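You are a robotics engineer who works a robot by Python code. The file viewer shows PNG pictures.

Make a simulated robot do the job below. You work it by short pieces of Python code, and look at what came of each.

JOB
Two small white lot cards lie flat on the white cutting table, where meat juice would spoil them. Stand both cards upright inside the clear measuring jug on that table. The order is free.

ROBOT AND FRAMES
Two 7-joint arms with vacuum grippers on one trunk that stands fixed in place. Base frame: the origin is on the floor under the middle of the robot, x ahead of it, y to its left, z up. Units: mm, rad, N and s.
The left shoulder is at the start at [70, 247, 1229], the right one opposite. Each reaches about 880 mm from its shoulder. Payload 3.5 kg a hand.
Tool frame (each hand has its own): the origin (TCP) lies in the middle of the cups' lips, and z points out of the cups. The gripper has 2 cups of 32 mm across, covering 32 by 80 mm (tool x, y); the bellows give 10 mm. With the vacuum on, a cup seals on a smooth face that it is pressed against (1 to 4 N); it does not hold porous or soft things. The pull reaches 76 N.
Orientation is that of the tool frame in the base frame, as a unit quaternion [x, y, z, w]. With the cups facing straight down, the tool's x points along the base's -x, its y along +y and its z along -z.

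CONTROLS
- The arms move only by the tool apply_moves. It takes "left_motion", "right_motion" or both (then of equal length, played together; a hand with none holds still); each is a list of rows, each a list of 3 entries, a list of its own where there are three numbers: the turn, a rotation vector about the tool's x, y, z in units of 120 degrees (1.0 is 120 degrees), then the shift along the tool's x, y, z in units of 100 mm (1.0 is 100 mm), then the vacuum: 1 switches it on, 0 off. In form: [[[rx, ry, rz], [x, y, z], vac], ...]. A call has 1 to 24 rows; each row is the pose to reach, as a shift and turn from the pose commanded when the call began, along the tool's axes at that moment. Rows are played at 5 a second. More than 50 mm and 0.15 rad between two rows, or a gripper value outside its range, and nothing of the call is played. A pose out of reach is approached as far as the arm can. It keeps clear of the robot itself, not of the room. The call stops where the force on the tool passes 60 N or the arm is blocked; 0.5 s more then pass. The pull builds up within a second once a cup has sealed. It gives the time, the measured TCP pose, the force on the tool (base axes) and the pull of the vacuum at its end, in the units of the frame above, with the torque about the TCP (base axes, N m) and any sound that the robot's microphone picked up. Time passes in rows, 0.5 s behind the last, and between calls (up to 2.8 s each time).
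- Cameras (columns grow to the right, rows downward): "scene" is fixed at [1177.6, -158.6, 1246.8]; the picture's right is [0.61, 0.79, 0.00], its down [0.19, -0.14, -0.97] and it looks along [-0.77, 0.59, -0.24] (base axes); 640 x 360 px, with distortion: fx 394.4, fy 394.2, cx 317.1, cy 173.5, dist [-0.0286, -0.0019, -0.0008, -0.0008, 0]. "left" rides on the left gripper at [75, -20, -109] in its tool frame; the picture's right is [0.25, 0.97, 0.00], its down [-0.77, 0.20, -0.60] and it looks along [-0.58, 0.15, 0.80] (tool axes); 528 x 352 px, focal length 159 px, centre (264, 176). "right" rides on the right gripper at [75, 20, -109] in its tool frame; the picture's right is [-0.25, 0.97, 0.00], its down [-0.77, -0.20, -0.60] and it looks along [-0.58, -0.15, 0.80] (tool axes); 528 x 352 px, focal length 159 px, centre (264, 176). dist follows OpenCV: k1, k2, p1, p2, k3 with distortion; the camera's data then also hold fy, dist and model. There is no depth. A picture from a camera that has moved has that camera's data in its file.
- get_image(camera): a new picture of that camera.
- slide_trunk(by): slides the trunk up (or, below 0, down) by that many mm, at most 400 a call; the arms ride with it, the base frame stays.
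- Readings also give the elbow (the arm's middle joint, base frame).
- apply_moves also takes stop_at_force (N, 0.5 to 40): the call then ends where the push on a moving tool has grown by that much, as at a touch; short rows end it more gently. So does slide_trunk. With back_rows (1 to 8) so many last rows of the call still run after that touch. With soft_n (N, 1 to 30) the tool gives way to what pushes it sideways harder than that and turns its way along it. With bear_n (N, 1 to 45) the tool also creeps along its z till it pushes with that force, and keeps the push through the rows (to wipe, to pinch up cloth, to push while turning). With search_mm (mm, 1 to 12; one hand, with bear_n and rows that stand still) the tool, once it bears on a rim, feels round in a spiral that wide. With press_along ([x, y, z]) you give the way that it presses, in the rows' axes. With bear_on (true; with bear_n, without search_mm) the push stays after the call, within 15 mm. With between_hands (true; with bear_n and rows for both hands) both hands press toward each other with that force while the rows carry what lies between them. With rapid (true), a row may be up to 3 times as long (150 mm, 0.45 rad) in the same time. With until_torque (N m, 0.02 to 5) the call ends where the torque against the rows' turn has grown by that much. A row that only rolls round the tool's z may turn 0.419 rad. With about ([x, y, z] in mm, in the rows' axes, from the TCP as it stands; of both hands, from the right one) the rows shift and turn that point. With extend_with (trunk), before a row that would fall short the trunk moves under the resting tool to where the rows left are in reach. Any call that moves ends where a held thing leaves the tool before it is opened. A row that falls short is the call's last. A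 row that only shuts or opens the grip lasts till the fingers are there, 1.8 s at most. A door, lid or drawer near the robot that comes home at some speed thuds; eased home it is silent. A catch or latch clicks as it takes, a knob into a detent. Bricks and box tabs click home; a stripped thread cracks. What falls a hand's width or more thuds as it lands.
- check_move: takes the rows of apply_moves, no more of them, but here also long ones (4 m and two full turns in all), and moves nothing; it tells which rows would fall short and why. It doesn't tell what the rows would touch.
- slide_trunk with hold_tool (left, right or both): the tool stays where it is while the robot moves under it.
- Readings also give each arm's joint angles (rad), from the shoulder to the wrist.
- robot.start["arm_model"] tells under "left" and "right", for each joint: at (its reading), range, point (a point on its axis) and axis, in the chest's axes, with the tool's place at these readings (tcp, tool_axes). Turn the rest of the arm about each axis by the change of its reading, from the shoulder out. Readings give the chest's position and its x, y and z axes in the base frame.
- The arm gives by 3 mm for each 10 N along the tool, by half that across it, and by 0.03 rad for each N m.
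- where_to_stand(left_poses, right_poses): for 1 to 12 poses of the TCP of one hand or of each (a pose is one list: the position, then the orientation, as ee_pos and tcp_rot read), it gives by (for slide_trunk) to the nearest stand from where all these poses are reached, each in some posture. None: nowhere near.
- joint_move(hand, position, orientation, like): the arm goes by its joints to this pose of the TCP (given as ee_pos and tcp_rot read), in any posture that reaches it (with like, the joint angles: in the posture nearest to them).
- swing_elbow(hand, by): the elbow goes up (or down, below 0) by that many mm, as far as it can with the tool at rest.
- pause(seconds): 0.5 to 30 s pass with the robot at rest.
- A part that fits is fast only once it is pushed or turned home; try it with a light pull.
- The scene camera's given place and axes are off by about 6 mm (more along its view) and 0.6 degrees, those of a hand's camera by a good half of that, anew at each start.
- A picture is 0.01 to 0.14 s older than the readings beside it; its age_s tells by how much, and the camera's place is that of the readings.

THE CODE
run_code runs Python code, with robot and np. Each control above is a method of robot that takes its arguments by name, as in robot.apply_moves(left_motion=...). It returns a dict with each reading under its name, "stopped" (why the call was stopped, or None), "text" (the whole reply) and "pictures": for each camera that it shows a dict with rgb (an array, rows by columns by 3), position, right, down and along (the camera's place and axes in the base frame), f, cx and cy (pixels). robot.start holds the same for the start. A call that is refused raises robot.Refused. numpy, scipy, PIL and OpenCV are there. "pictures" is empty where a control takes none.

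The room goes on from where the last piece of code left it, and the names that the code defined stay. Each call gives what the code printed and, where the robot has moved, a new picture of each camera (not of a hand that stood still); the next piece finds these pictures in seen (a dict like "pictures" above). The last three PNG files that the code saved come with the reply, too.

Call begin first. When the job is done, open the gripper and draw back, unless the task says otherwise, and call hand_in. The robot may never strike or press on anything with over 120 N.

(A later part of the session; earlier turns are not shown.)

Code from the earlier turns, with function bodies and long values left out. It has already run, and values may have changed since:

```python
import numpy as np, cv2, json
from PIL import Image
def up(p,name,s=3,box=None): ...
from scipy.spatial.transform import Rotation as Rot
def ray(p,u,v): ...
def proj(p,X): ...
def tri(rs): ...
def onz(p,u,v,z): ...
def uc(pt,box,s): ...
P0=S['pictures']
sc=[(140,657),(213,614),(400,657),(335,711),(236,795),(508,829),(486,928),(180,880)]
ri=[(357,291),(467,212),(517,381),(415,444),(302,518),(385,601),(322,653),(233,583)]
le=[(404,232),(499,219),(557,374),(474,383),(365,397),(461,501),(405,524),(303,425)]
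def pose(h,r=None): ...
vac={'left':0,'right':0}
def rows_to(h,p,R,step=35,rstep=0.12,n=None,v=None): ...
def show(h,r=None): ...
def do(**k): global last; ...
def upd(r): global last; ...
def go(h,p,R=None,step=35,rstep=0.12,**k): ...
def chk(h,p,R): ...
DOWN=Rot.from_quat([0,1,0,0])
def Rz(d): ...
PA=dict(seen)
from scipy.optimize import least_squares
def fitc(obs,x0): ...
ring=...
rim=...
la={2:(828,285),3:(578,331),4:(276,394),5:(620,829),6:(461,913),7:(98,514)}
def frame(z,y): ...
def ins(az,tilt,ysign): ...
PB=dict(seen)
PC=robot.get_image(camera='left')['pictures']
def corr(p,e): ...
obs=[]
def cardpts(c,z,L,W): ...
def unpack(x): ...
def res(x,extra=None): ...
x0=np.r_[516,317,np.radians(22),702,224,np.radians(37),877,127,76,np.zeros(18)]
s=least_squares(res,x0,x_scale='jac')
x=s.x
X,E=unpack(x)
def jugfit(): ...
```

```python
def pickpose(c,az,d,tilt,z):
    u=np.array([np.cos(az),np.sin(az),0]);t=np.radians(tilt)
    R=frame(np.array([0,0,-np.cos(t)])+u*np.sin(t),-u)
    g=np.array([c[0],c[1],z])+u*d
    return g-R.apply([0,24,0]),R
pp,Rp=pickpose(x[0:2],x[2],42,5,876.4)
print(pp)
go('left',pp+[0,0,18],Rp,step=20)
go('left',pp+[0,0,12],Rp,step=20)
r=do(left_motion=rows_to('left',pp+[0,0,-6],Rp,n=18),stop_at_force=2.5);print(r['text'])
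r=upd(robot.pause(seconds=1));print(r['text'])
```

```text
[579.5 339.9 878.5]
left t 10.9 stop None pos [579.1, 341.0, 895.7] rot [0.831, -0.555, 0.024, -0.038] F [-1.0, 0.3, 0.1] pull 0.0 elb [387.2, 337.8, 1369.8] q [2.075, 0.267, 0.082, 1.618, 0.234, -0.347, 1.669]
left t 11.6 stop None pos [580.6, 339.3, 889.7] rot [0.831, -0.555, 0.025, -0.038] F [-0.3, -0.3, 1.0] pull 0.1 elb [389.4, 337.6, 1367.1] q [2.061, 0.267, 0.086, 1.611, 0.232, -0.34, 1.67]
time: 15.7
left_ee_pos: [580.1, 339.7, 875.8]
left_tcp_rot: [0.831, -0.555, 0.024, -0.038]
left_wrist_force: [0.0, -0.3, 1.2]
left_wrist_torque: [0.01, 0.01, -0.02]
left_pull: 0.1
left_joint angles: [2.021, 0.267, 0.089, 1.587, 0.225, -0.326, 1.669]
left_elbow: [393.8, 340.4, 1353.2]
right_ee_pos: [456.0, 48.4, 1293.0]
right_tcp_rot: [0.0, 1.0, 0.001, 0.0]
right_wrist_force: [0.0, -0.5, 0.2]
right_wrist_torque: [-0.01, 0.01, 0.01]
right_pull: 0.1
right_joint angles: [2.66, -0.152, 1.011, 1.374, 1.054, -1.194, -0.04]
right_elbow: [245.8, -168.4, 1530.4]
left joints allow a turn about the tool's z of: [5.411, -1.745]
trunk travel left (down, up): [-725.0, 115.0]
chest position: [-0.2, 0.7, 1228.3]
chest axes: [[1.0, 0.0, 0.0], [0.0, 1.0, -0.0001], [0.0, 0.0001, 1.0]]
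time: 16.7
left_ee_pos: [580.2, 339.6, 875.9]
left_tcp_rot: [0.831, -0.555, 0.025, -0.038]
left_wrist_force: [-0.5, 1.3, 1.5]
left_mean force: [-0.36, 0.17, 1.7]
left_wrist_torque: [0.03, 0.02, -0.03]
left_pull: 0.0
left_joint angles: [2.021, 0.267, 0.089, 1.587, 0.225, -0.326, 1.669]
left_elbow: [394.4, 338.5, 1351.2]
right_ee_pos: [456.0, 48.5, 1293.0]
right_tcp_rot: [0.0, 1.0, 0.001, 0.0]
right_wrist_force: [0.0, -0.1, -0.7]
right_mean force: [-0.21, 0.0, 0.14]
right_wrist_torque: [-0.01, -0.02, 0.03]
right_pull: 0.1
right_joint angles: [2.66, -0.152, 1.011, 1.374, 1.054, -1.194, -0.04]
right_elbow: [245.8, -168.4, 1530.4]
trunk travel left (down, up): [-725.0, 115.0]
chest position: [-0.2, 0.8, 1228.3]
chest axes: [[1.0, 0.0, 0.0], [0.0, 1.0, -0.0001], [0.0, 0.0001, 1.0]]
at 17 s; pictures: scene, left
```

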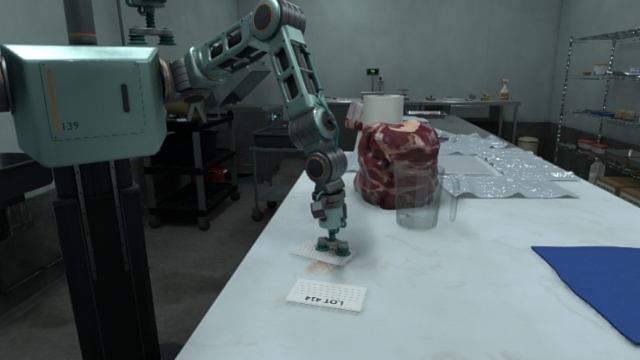

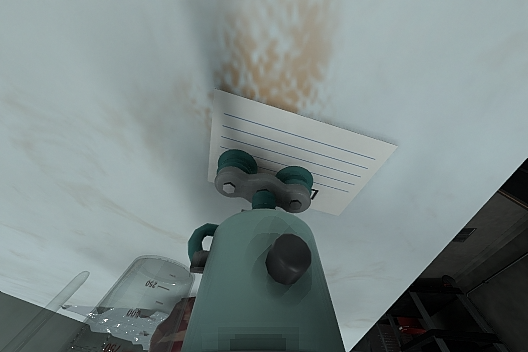

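```python
PD=dict(seen)
up(PD['left'],'a.png',5,(195,75,410,230))
up(PD['scene'],'b.png',10,(275,200,375,280))
print(r['stopped'])
pl=corr(PD['left'],E['left'])
for q in [(215,89),(398,147),(338,215),(208,180)]: print(onz(pl,*q,876.4))
print(proj(pl,X[:4]))
```

```text
None
[641.  308.8 876.4]
[522.8 260.3 876.4]
[495.4 330.2 876.4]
[612.4 378.3 876.4]
[[438.3 180.5]
 [373.1 235.2]
 [255.5 204.3]
 [280.2 132.7]]
at 17 s; pictures: a.png, b.png
```

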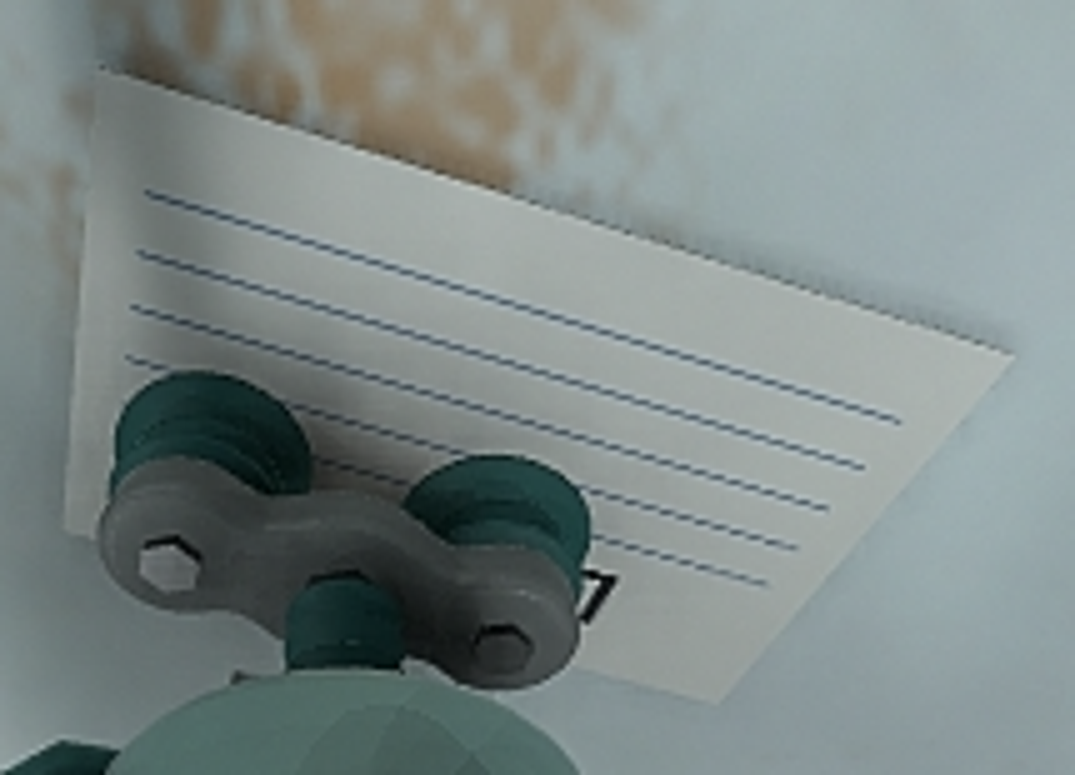

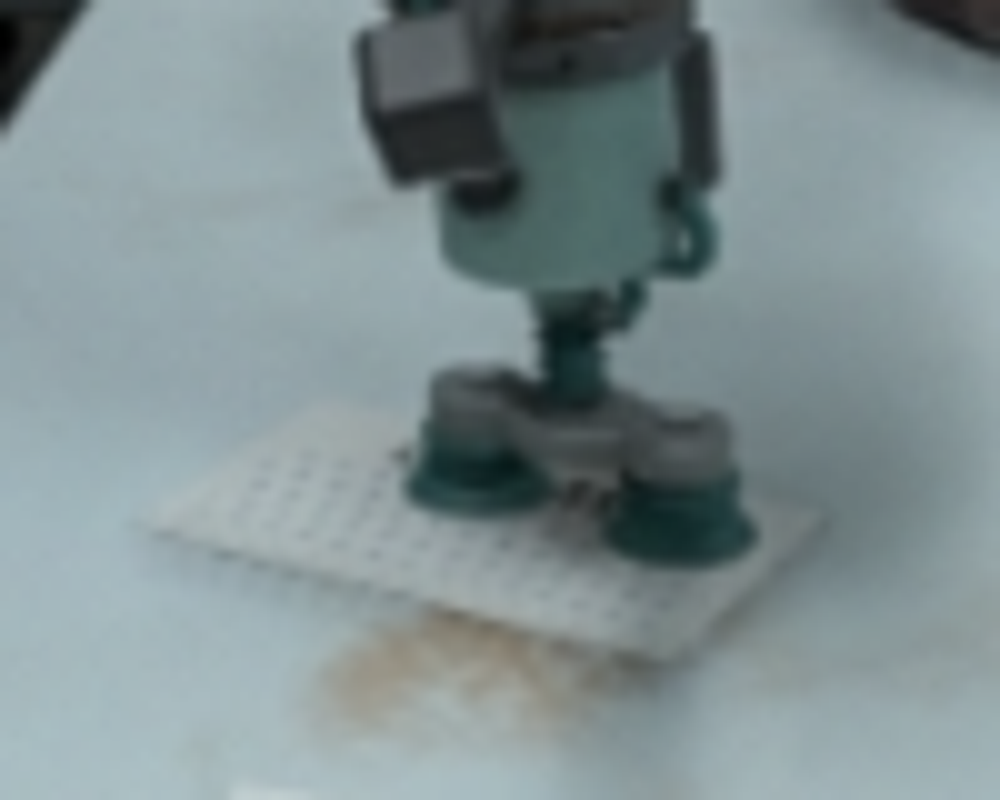

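```python
r=upd(robot.pause(seconds=1));show('left');print(r['left_mean force'])
PE=robot.get_image(camera='left')['pictures']
up(PE['left'],'a.png',5,(195,75,410,230))
```

```text
left t 17.7 stop None pos [580.2, 339.6, 875.9] rot [0.831, -0.555, 0.025, -0.038] F [0.4, 0.0, 1.6] pull 0.0 elb [393.3, 338.6, 1352.7] q [2.021, 0.267, 0.089, 1.587, 0.225, -0.326, 1.669]
[-0.27, 0.44, 1.19]
at 18 s; pictures: scene, a.png
```

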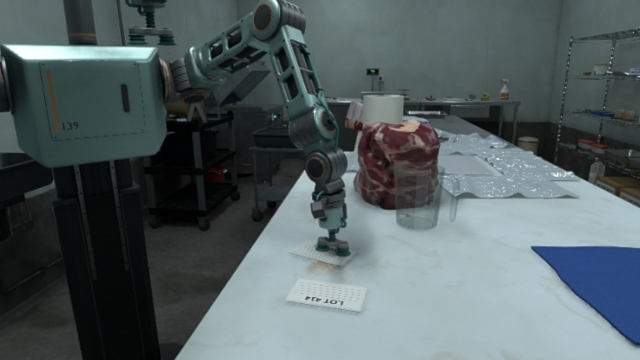

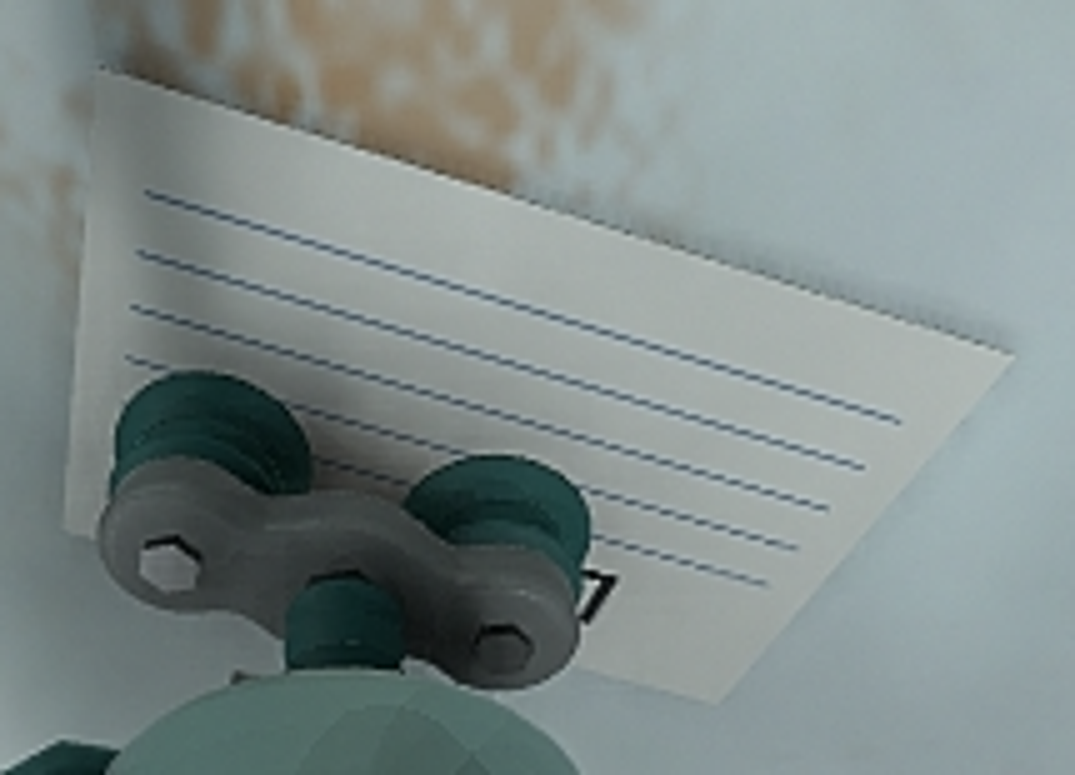

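```python
def fitcard(p,uvs,z,c0):
    # uvs: dict corner index (cardpts order) -> pixel
    def f(c):
        X=cardpts(c,z,126.5,75.5)
        return np.concatenate([proj(p,X[i])[0]-uv for i,uv in uvs.items()])
    s=least_squares(f,c0,x_scale='jac');return s.x,s.fun
b=(195,75)
for z in (872,874,876):
    c,e=fitcard(pl,{3:uc((100,67),b,5),0:uc((1017,356),b,5),1:uc((716,704),b,5),2:uc((65,528),b,5)},z,[568,319,.39]);print(z,c,np.degrees(c[2]),e)
c,e=fitcard(pl,{3:uc((100,67),b,5),0:uc((1017,356),b,5),1:uc((716,704),b,5),2:uc((65,528),b,5)},874,[568,319,.39])
p,R=pose('left')
go('left',p+[0,0,20],R,step=8)
pp,Rp=pickpose(c[:2],c[2],42,5,873.5);print(pp)
go('left',pp+[0,0,15],Rp,step=20)
```

```text
872 [567.5 319.7   0.4] 22.558307675208848 [ 3.3  1.1 -4.7 -1.8 -0.6 -3.4  2.9 -2.2]
874 [567.9 319.4   0.4] 22.476600260858262 [ 2.   0.6 -3.  -1.1 -0.2 -2.1  1.8 -1.4]
876 [568.2 319.2   0.4] 22.388924842385546 [ 0.7  0.1 -1.3 -0.3  0.3 -0.8  0.7 -0.5]
left t 18.7 stop None pos [579.1, 341.1, 893.5] rot [0.831, -0.555, 0.021, -0.035] F [0.1, -0.3, -0.6] pull 0.1 elb [388.8, 339.2, 1365.6] q [2.066, 0.269, 0.086, 1.607, 0.237, -0.361, 1.665]
[628.8 344.6 875.6]
left t 19.6 stop None pos [628.0, 344.7, 891.4] rot [0.828, -0.559, 0.025, -0.037] F [0.6, 0.1, 0.3] pull 0.1 elb [403.3, 327.1, 1340.0] q [1.979, 0.241, 0.099, 1.386, 0.234, -0.487, 1.644]
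at 20 s; pictures: scene, left
```

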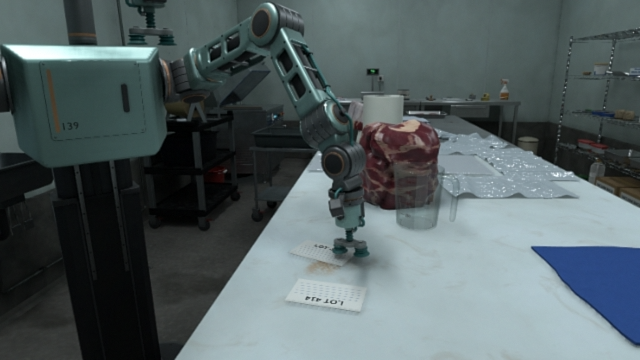

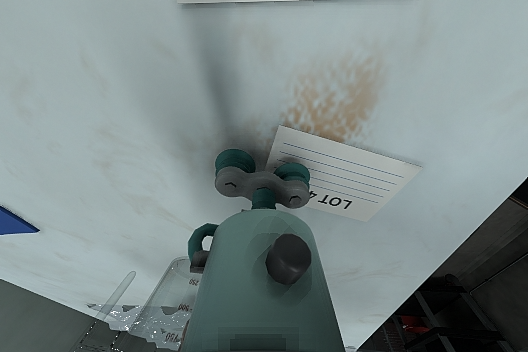

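```python
pl=corr(seen['left'],E['left'])
print(proj(pl,cardpts(c,876,126.5,75.5)))
r=do(left_motion=rows_to('left',pp+[0,0,-1.5],Rp,n=12),stop_at_force=3);show('left')
r=upd(robot.pause(seconds=0.8));print(r['left_mean force'])
vac['left']=1
r=do(left_motion=[[[0,0,0],[0,0,0],1]]*6);show('left');print(r['left_mean force'])
```

```text
[[419.8 168. ]
 [364.6 221.8]
 [255.8 193.8]
 [277.  126.2]]
left t 22.4 stop None pos [630.1, 344.9, 874.6] rot [0.831, -0.554, 0.025, -0.037] F [0.8, -0.2, 0.7] pull 0.1 elb [403.7, 326.2, 1322.7] q [1.936, 0.243, 0.108, 1.358, 0.23, -0.473, 1.653]
[0.37, -0.32, 1.54]
left t 25.2 stop None pos [629.8, 344.9, 874.1] rot [0.83, -0.556, 0.02, -0.032] F [0.1, 0.3, -0.3] pull 37.8 elb [405.7, 327.2, 1325.1] q [1.93, 0.241, 0.108, 1.346, 0.23, -0.496, 1.649]
[0.32, -0.12, 0.39]
at 25 s; pictures: scene, left
```

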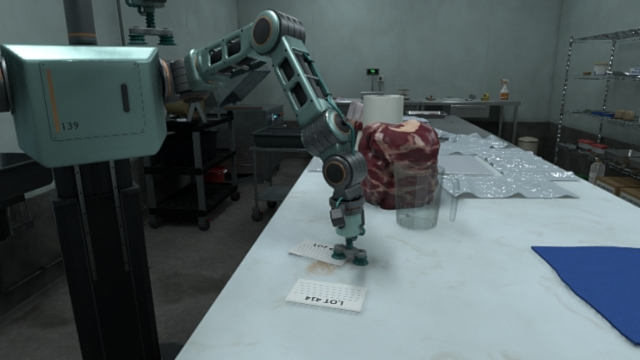

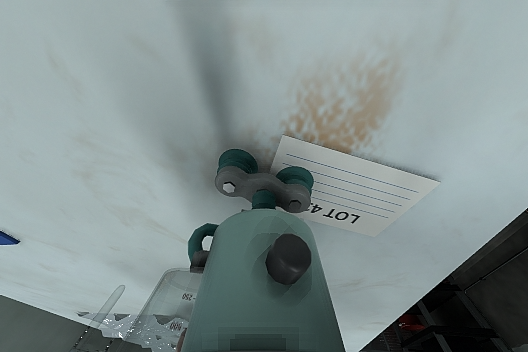

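```python
p,R=pose('left')
r=do(left_motion=rows_to('left',p+[0,0,20],R,n=8),stop_at_force=6);show('left')
if not r['stopped']:
    go('left',p+[-20,0,110],R,step=20)
PF={'left':robot.get_image(camera='left')['pictures']['left'],'scene':robot.get_image(camera='scene')['pictures']['scene']}
up(PF['left'],'a.png',4,(200,100,470,270))
up(PF['scene'],'b.png',8,(270,160,390,260))
```

```text
left t 26.3 stop stopped in row 3 (left hand): the force on the tool changed by as much as was asked; the commanded pose now lies on the row's line, as far along as the tool got pos [629.8, 344.9, 874.7] rot [0.83, -0.556, 0.021, -0.031] F [-0.7, -0.6, 0.2] pull 37.4 elb [405.0, 328.0, 1320.6] q [1.932, 0.244, 0.11, 1.346, 0.23, -0.496, 1.648]
at 26 s; pictures: scene, a.png, b.png
```

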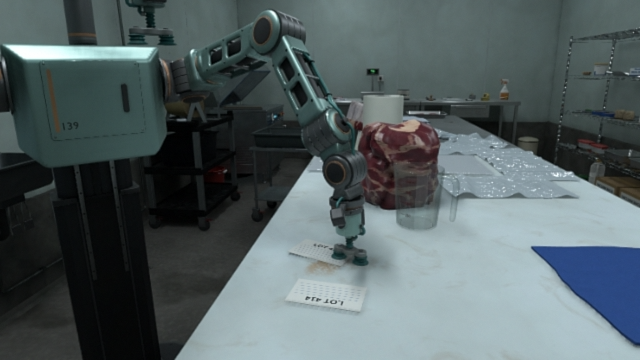

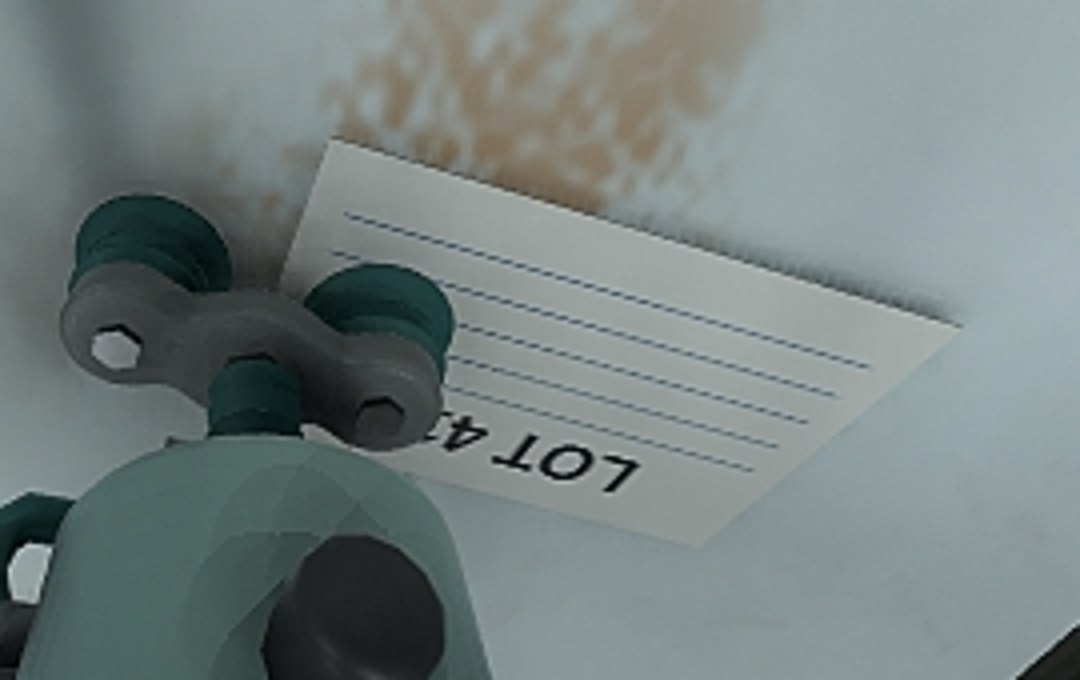

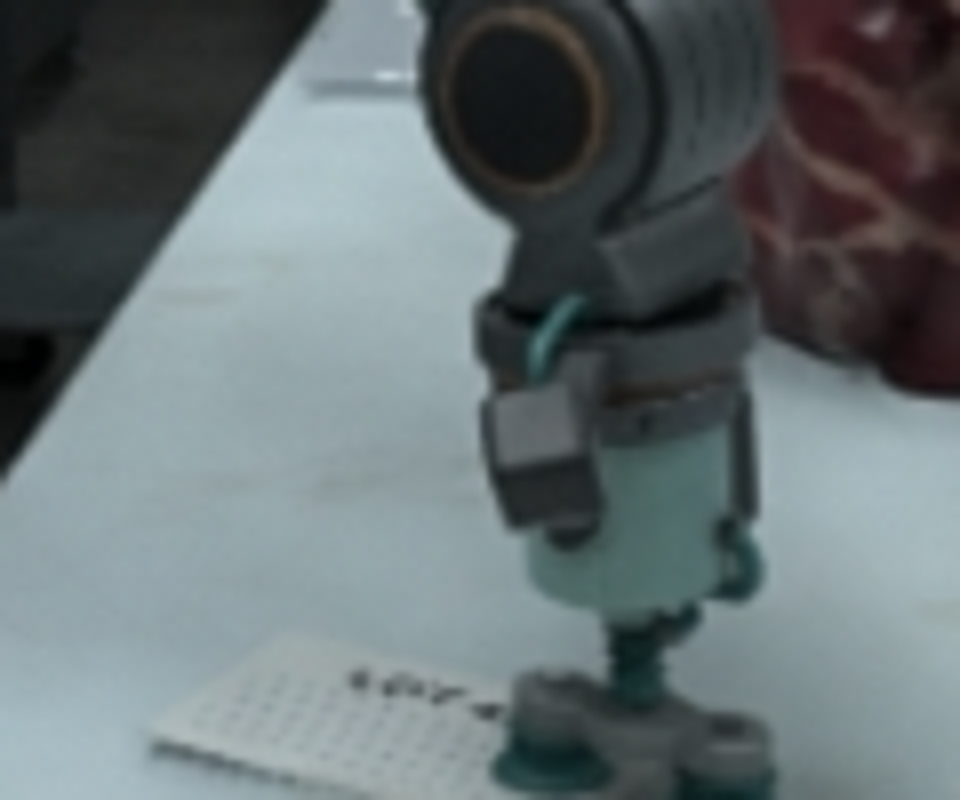

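```python
p,R=pose('left')
rows=rows_to('left',p+[0,0,3],R,n=3)
r=do(left_motion=rows+[rows[-1]]*4);show('left');print(r['left_mean force'],r['left_wrist_torque'])
PG=robot.get_image(camera='left')['pictures']
up(PG['left'],'a.png',4,(200,100,470,270))
up(robot.get_image(camera='scene')['pictures']['scene'],'b.png',10,(280,210,380,280))
```

```text
left t 27.8 stop None pos [630.0, 343.8, 875.4] rot [0.831, -0.555, 0.02, -0.031] F [-2.7, 0.2, -3.2] pull 38.0 elb [405.2, 328.4, 1323.6] q [1.934, 0.243, 0.11, 1.346, 0.232, -0.499, 1.649]
[-2.66, -0.05, -4.37] [-0.13, 0.31, 0.02]
at 28 s; pictures: scene, a.png, b.png
```

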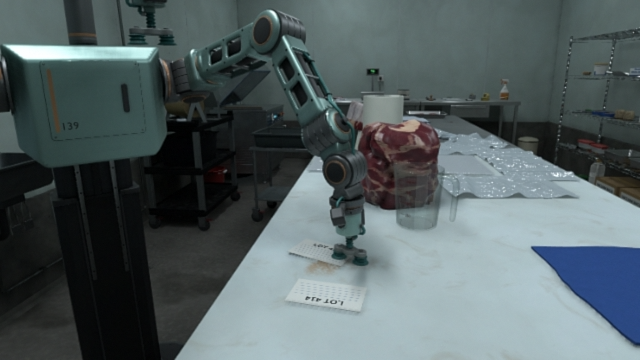

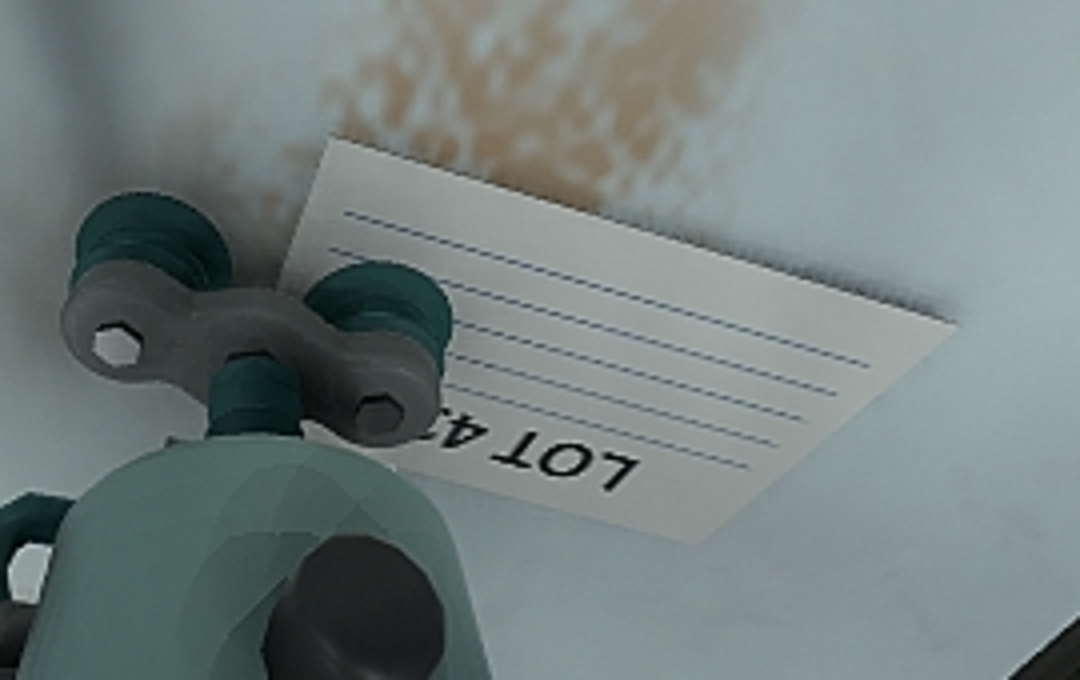

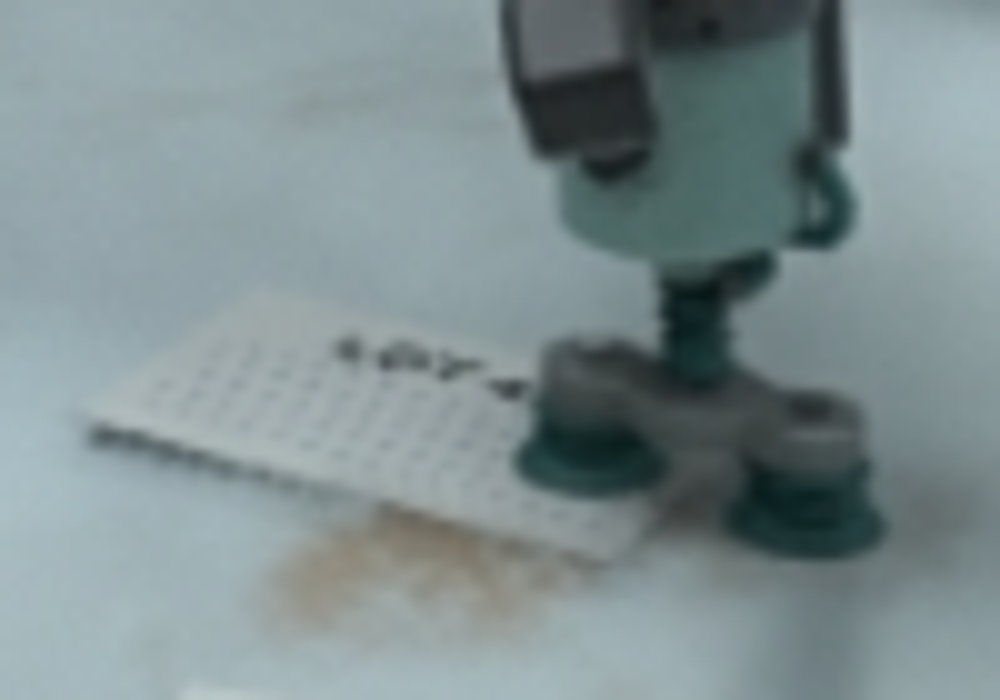

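```python
p,R=pose('left')
r=do(left_motion=rows_to('left',p+[0,0,-2.5],R,n=2))
vac['left']=0
r=do(left_motion=[[[0,0,0],[0,0,0],0]]*4);show('left')
p,R=pose('left')
r=do(left_motion=rows_to('left',p+[0,0,20],R,n=8),stop_at_force=6);show('left')
pp,Rp=pickpose(c[:2],c[2],42,14,876);print(pp)
go('left',pp+[0,0,14],Rp,step=10,rstep=0.05)
pl=corr(robot.get_image(camera='left')['pictures']['left'],E['left'])
def overlay(p,pts,name,s=4,box=None,closed=True):
    from PIL import ImageDraw
    im=Image.fromarray(np.asarray(p['rgb']).astype(np.uint8)); box=box or (0,0,im.width,im.height)
    im=im.crop(box);im=im.resize((im.width*s,im.height*s),Image.BICUBIC);d=ImageDraw.Draw(im)
    for P in pts:
        uv=(proj(p,P)-np.array(box[:2])+.5)*s
        for u,v in uv: d.ellipse([u-2,v-2,u+2,v+2],fill=(255,0,0))
    im.save(name)
overlay(pl,[cardpts(c,876,126.5,75.5)],'a.png',4,(200,100,470,270))
```

```text
left t 30.1 stop None pos [630.3, 342.9, 876.5] rot [0.832, -0.553, 0.025, -0.034] F [1.2, 0.8, 0.9] pull 0.1 elb [404.7, 329.3, 1325.2] q [1.939, 0.244, 0.112, 1.358, 0.232, -0.478, 1.653]
left t 32.2 stop None pos [629.1, 344.2, 895.8] rot [0.832, -0.553, 0.025, -0.034] F [-0.6, 0.5, -0.9] pull 0.1 elb [397.1, 332.0, 1340.4] q [1.983, 0.248, 0.108, 1.382, 0.243, -0.497, 1.648]
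[628.2 344.4 881.8]
left t 33.5 stop None pos [628.1, 344.1, 895.7] rot [0.826, -0.55, 0.066, -0.104] F [-0.1, -0.1, -0.1] pull 0.0 elb [394.0, 326.0, 1353.8] q [2.025, 0.236, 0.103, 1.517, 0.258, -0.248, 1.677]
at 33 s; pictures: scene, left, a.png
```

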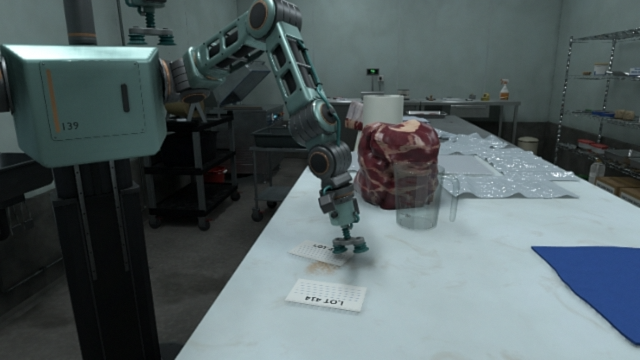

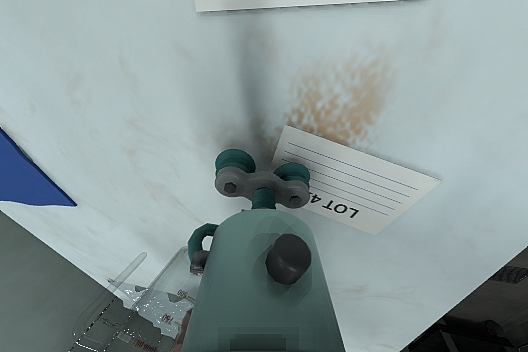

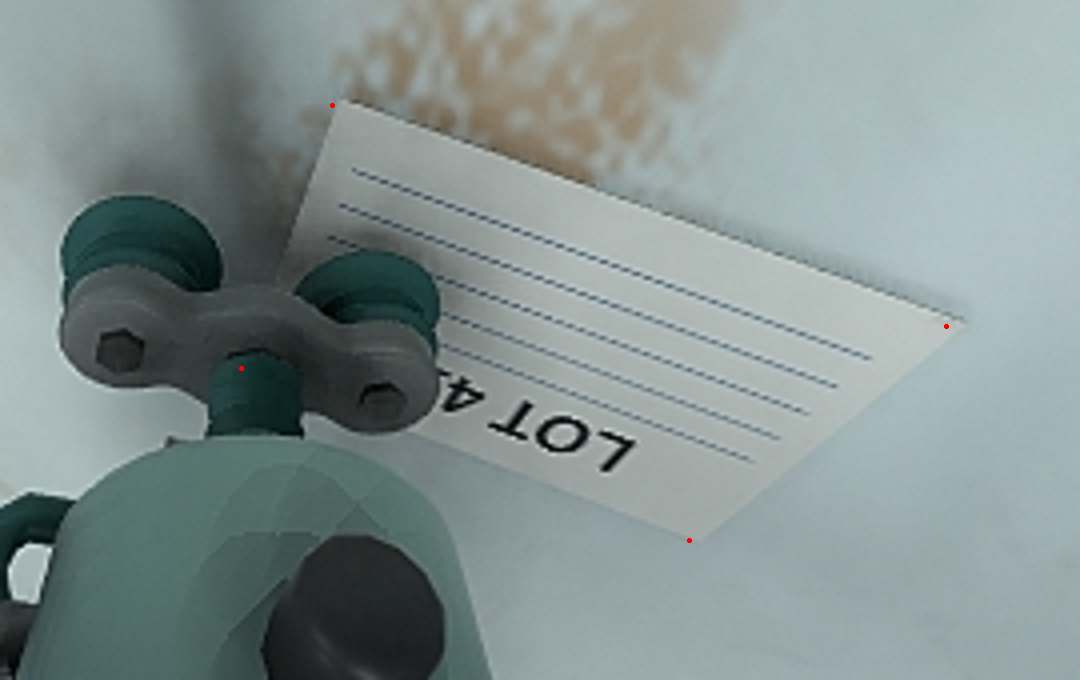

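```python
vac['left']=1
def step(h,d,hold=2):
    p,R=pose(h)
    rows=rows_to(h,p+np.array(d,float),R,n=1)
    return do(**{h+'_motion':rows*(1+hold)})
step('left',[-1,-0.4,-6])
ims=[]
for i in range(9):
    r=step('left',[0,0,-1.5]);print(r['left_ee_pos'],r['left_mean force'],r['left_wrist_torque'],r['left_pull'])
    ims.append(robot.get_image(camera='left')['pictures']['left']['rgb'][130:230,200:340])
    if r['left_pull']>3 or r['left_mean force'][2]>4: break
while len(ims)%3: ims.append(ims[0]*0)
Image.fromarray(np.vstack([np.hstack(ims[i:i+3]) for i in range(0,len(ims),3)]).astype(np.uint8)).resize((1260,100*len(ims)),Image.BICUBIC).save('a.png')
up(robot.get_image(camera='scene')['pictures']['scene'],'b.png',10,(280,210,380,280))
```

```text
[628.7, 343.1, 888.5] [0.05, -0.11, 0.06] [0.01, -0.01, 0.0] 0.0
[627.4, 341.7, 887.8] [-0.06, 0.37, 0.14] [-0.02, 0.02, 0.0] 0.1
[627.4, 343.7, 885.5] [-0.04, 0.22, 0.18] [-0.02, 0.0, 0.0] 0.2
[626.1, 343.0, 883.6] [0.16, 0.36, 0.62] [0.0, 0.0, 0.02] 0.1
[628.7, 342.0, 882.0] [-0.37, 0.43, 0.54] [-0.11, 0.2, 0.0] 5.5
at 38 s; pictures: scene, left, a.png, b.png
```

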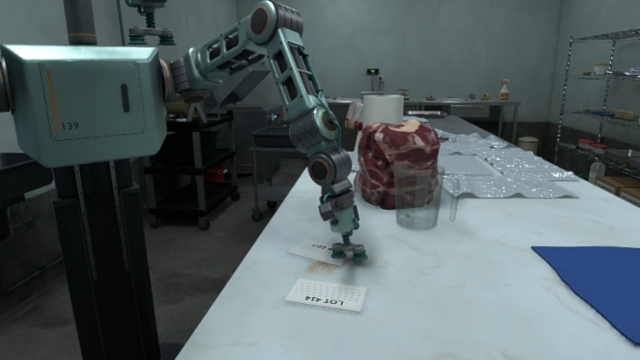

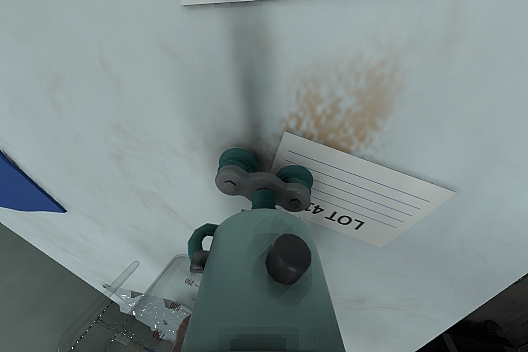

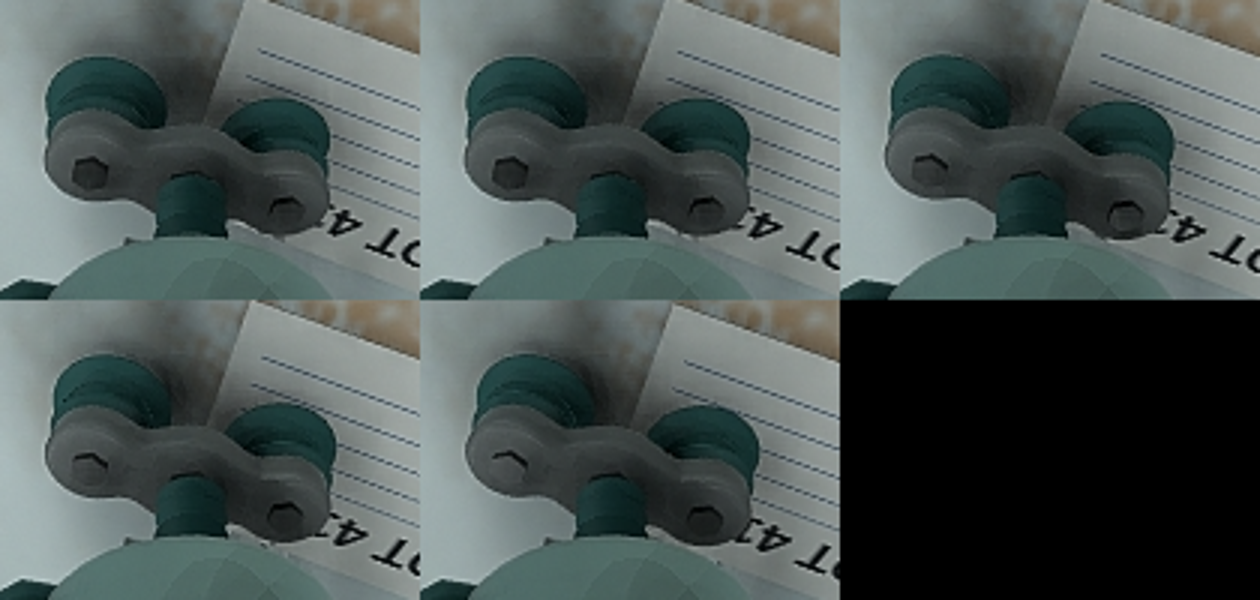

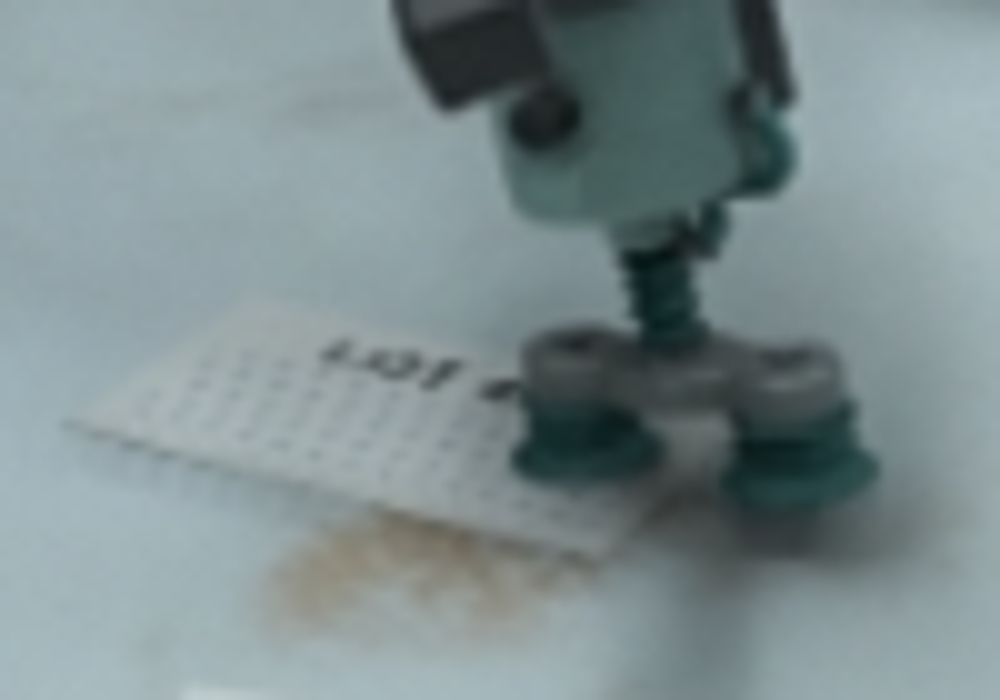

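```python
r=upd(robot.pause(seconds=1));show('left')
p,R=pose('left')
r=do(left_motion=rows_to('left',p+[0,0,30],R,n=10),stop_at_force=5);show('left');print(r['left_wrist_torque'])
PG=robot.get_image(camera='left')['pictures']
up(PG['left'],'a.png',4,(200,100,470,270))
up(robot.get_image(camera='scene')['pictures']['scene'],'b.png',10,(280,200,380,280))
```

```text
left t 38.7 stop None pos [628.6, 342.0, 881.9] rot [0.826, -0.551, 0.064, -0.101] F [-0.4, 0.2, 0.0] pull 5.8 elb [402.5, 328.8, 1343.7] q [1.99, 0.236, 0.108, 1.494, 0.255, -0.243, 1.677]
left t 41.1 stop None pos [628.5, 342.8, 912.2] rot [0.826, -0.55, 0.067, -0.105] F [0.3, 0.0, -0.1] pull 6.0 elb [390.9, 327.1, 1363.3] q [2.063, 0.239, 0.106, 1.543, 0.271, -0.257, 1.676]
[-0.08, 0.09, -0.01]
at 41 s; pictures: scene, left, a.png, b.png
```

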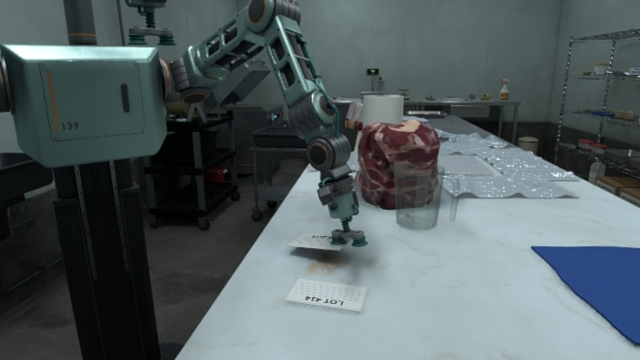

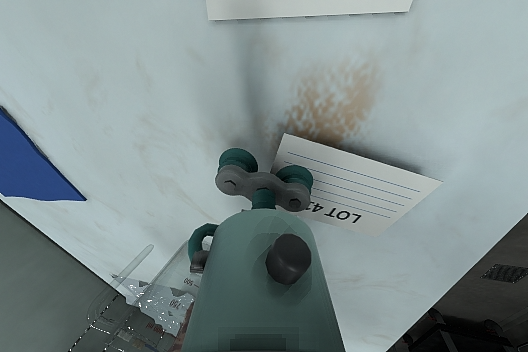

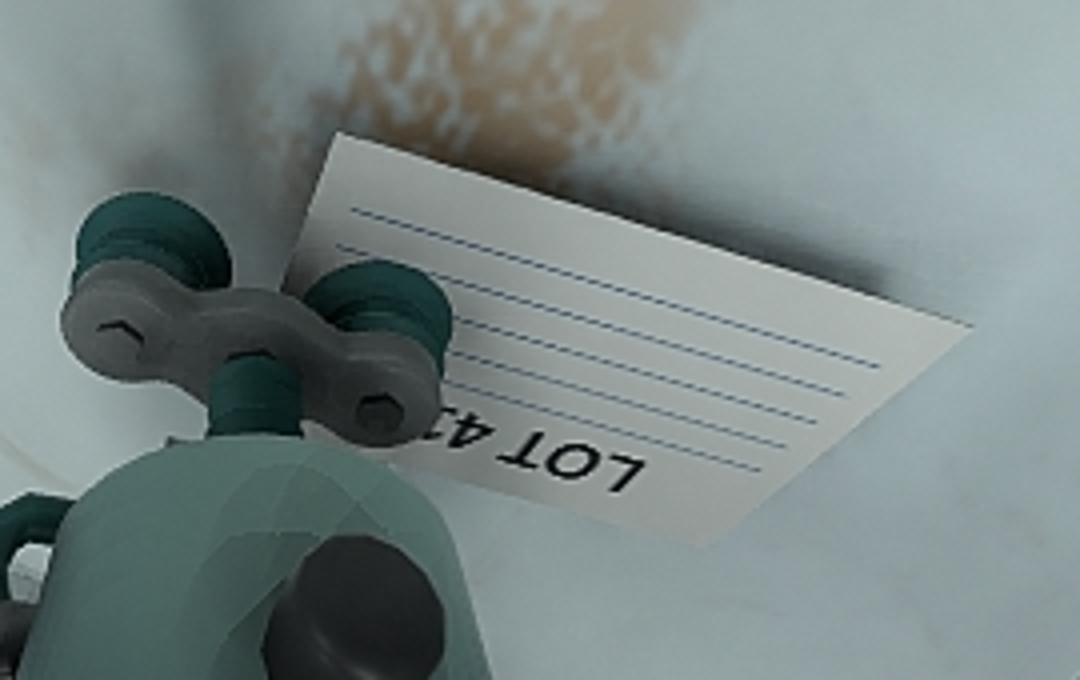

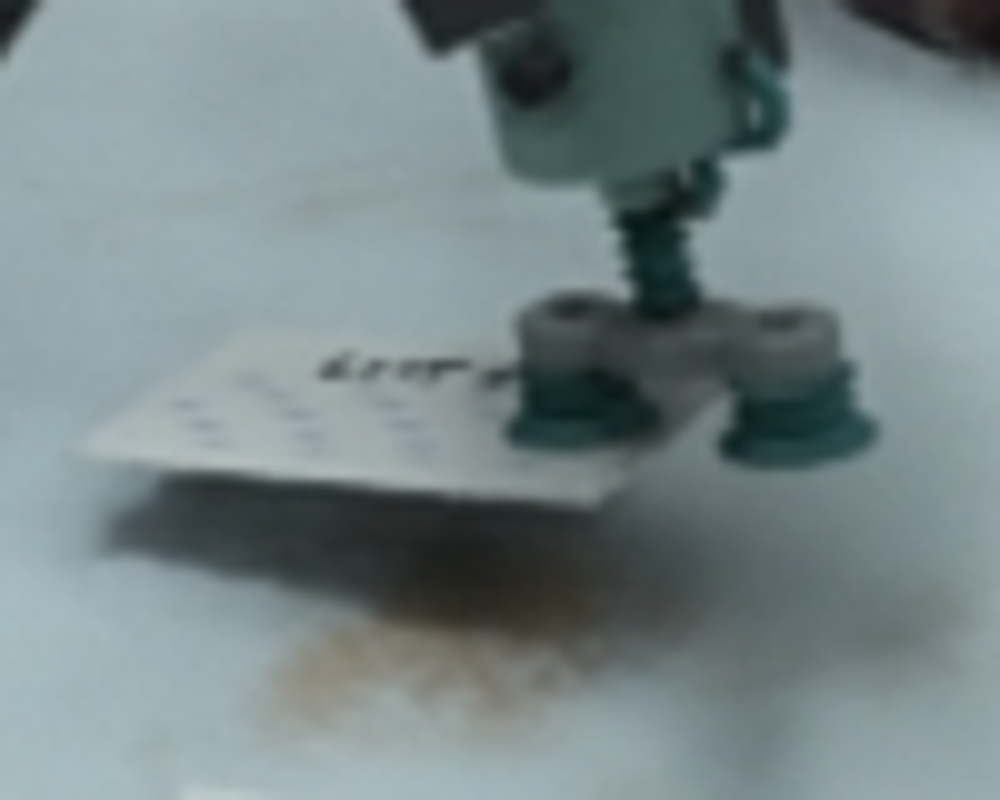

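```python
def cardlocal(L=126.5,W=75.5): # card frame = tool-like: x width, y length (0 at top edge), z normal away from the cups
    return np.array([[W/2,0,0],[W/2,L,0],[-W/2,L,0],[-W/2,0,0]])
def held(p,uvs,tp,tR,edgepts=[]):
    C=cardlocal()
    def X(x): return tp+tR.apply(Rot.from_rotvec(x[3:]).apply(C)+x[:3])
    def f(x):
        U=proj(p,X(x));r=list(np.concatenate([U[i]-uv for i,uv in uvs.items()]))
        for (i,j),uv in edgepts:
            d=U[j]-U[i];d/=np.linalg.norm(d);w=np.array(uv)-U[i];r.append(d[0]*w[1]-d[1]*w[0])
        return np.array(r)
    s=least_squares(f,[0,3,0,-0.1,0,0],x_scale='jac');return s.x,s.fun
b=(200,100)
tp,tR=pose('left')
h1,e=held(corr(PG['left'],E['left']),{0:uc((337,130),b,4),1:uc((974,325),b,4),2:uc((707,549),b,4)},tp,tR,[((0,3),uc((282,287),b,4)),((2,3),uc((410,473),b,4))])
print(h1[:3],np.degrees(h1[3:]),e)
print(Rot.from_rotvec(h1[3:]).apply(cardlocal())+h1[:3])
p,R=pose('left')
go('left',p+[-30,0,170],R,step=20)
```

```text
[ 2.   5.8 -4. ] [-4.8 -0.9  0.6] [ 0.2  0.1  0.  -0.1 -0.   0.1 -0.2 -0.1]
[[ 39.8   6.2  -3.4]
 [ 38.6 132.3 -14. ]
 [-36.9 131.5 -15.1]
 [-35.7   5.5  -4.5]]
left t 43.5 stop None pos [596.8, 342.8, 1081.2] rot [0.825, -0.551, 0.067, -0.102] F [0.1, 0.0, -0.7] pull 5.5 elb [306.4, 326.3, 1487.4] q [2.485, 0.236, 0.07, 1.733, 0.337, -0.48, 1.651]
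at 43 s; pictures: scene, left
```

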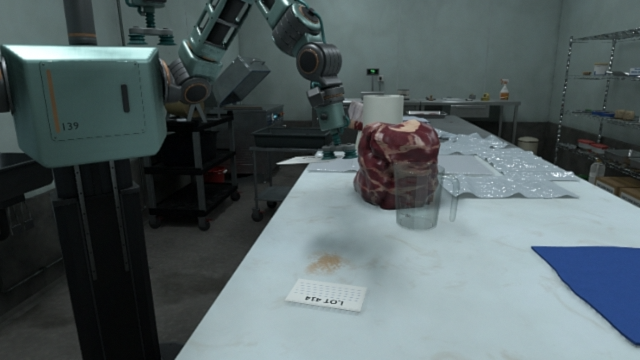

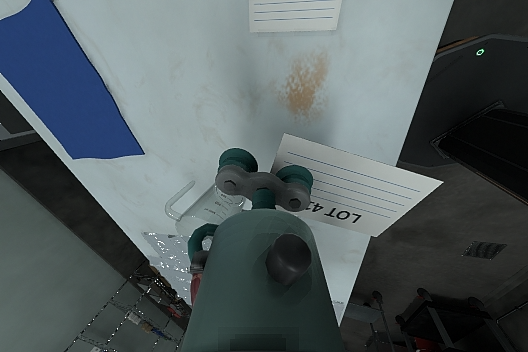

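```python
JC=np.array([584.8,606.7]);ZF=880;ZR=1020
def inspose(h,az,tilt,off,zb,lat=0):
    # card bottom-edge middle at offset off along az from jug centre, height zb
    a=np.radians(az);u=np.array([np.cos(a),np.sin(a),0]);w=np.array([-np.sin(a),np.cos(a),0])
    Rc=ins(az,tilt,-1)
    bot=np.array([JC[0],JC[1],zb])+u*off+w*lat
    top=bot-Rc.apply([0,126.5,0])
    R=Rc*Rot.from_rotvec(h[3:]).inv()
    return top-R.apply(h[:3]),R
AZ=58
pi_,Ri=inspose(h1,AZ,12,10,920);print(pi_,Ri.as_quat().round(3).tolist())
chk('left',[590,480,1200],Ri)
go('left',[600,400,1170],None,step=25)
go('left',[600,500,1200],Ri,step=25,rstep=0.08)
chk('left',pi_,Ri)
```

```text
[ 604.8  642.5 1049. ] [0.721, -0.208, 0.191, -0.633]
every row is in reach
left t 44.8 stop None pos [601.5, 400.2, 1169.6] rot [0.825, -0.551, 0.068, -0.103] F [-0.3, -0.3, 1.1] pull 5.5 elb [270.2, 342.1, 1512.7] q [2.618, 0.269, -0.028, 1.607, 0.356, -0.707, 1.506]
left t 48.7 stop None pos [599.7, 500.0, 1200.8] rot [0.719, -0.207, 0.192, -0.635] F [-0.3, 0.0, 0.0] pull 6.0 elb [342.3, 231.2, 1460.6] q [2.367, -0.065, -0.15, 1.909, 1.016, 0.433, 2.571]
every row is in reach
at 49 s; pictures: scene, left
```

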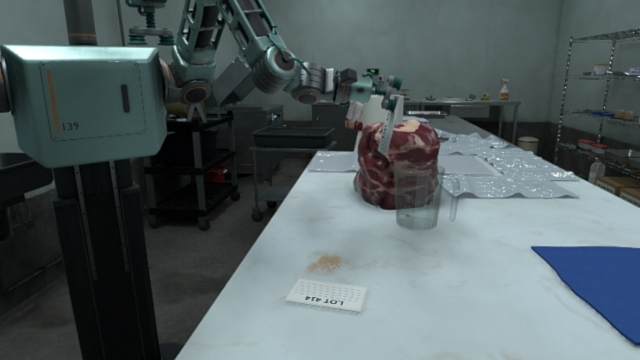

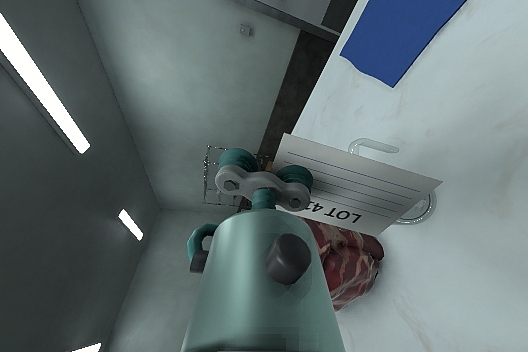

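```python
def circ(c,r,z,n=48):
    t=np.linspace(0,2*np.pi,n,endpoint=False);return np.c_[c[0]+r*np.cos(t),c[1]+r*np.sin(t),np.full(n,z)]
def cardworld(h):
    tp,tR=pose('left');return tp+tR.apply(Rot.from_rotvec(h[3:]).apply(cardlocal())+h[:3])
def look(h=None,lbox=(230,60,528,352)):
    pl=corr(robot.get_image(camera='left')['pictures']['left'],E['left']);ps=corr(robot.get_image(camera='scene')['pictures']['scene'],E['scene'])
    pts=[circ(JC,59,ZR),circ(JC,41.2,877)]
    if h is not None:
        W=cardworld(h);pts.append(W);print('card',W,'radii',np.linalg.norm(W[:,:2]-JC,axis=1))
    overlay(pl,pts,'a.png',4,lbox);overlay(ps,pts,'b.png',7,(330,90,490,240))
    return pl,ps
p,R=inspose(h1,AZ,12,10,1048)
go('left',p+[0,0,20],R,step=25)
go('left',p,R,step=15)
pl,ps=look(h1)
```

```text
left t 50.5 stop None pos [604.1, 643.8, 1197.4] rot [0.722, -0.209, 0.19, -0.632] F [0.8, 0.3, 0.1] pull 5.6 elb [341.1, 328.4, 1450.1] q [2.34, 0.199, -0.37, 1.703, 0.698, 0.578, 2.251]
left t 51.5 stop None pos [605.9, 641.7, 1178.0] rot [0.721, -0.207, 0.19, -0.634] F [-0.1, 0.3, -0.4] pull 5.3 elb [350.5, 328.6, 1435.7] q [2.293, 0.208, -0.349, 1.698, 0.733, 0.604, 2.295]
card [[ 637.2  616.7 1172.7]
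 [ 623.3  594.5 1049. ]
 [ 559.2  634.3 1049. ]
 [ 573.1  656.6 1172.7]] radii [53.4 40.4 37.7 51.3]
at 51 s; pictures: scene, left, a.png, b.png
```

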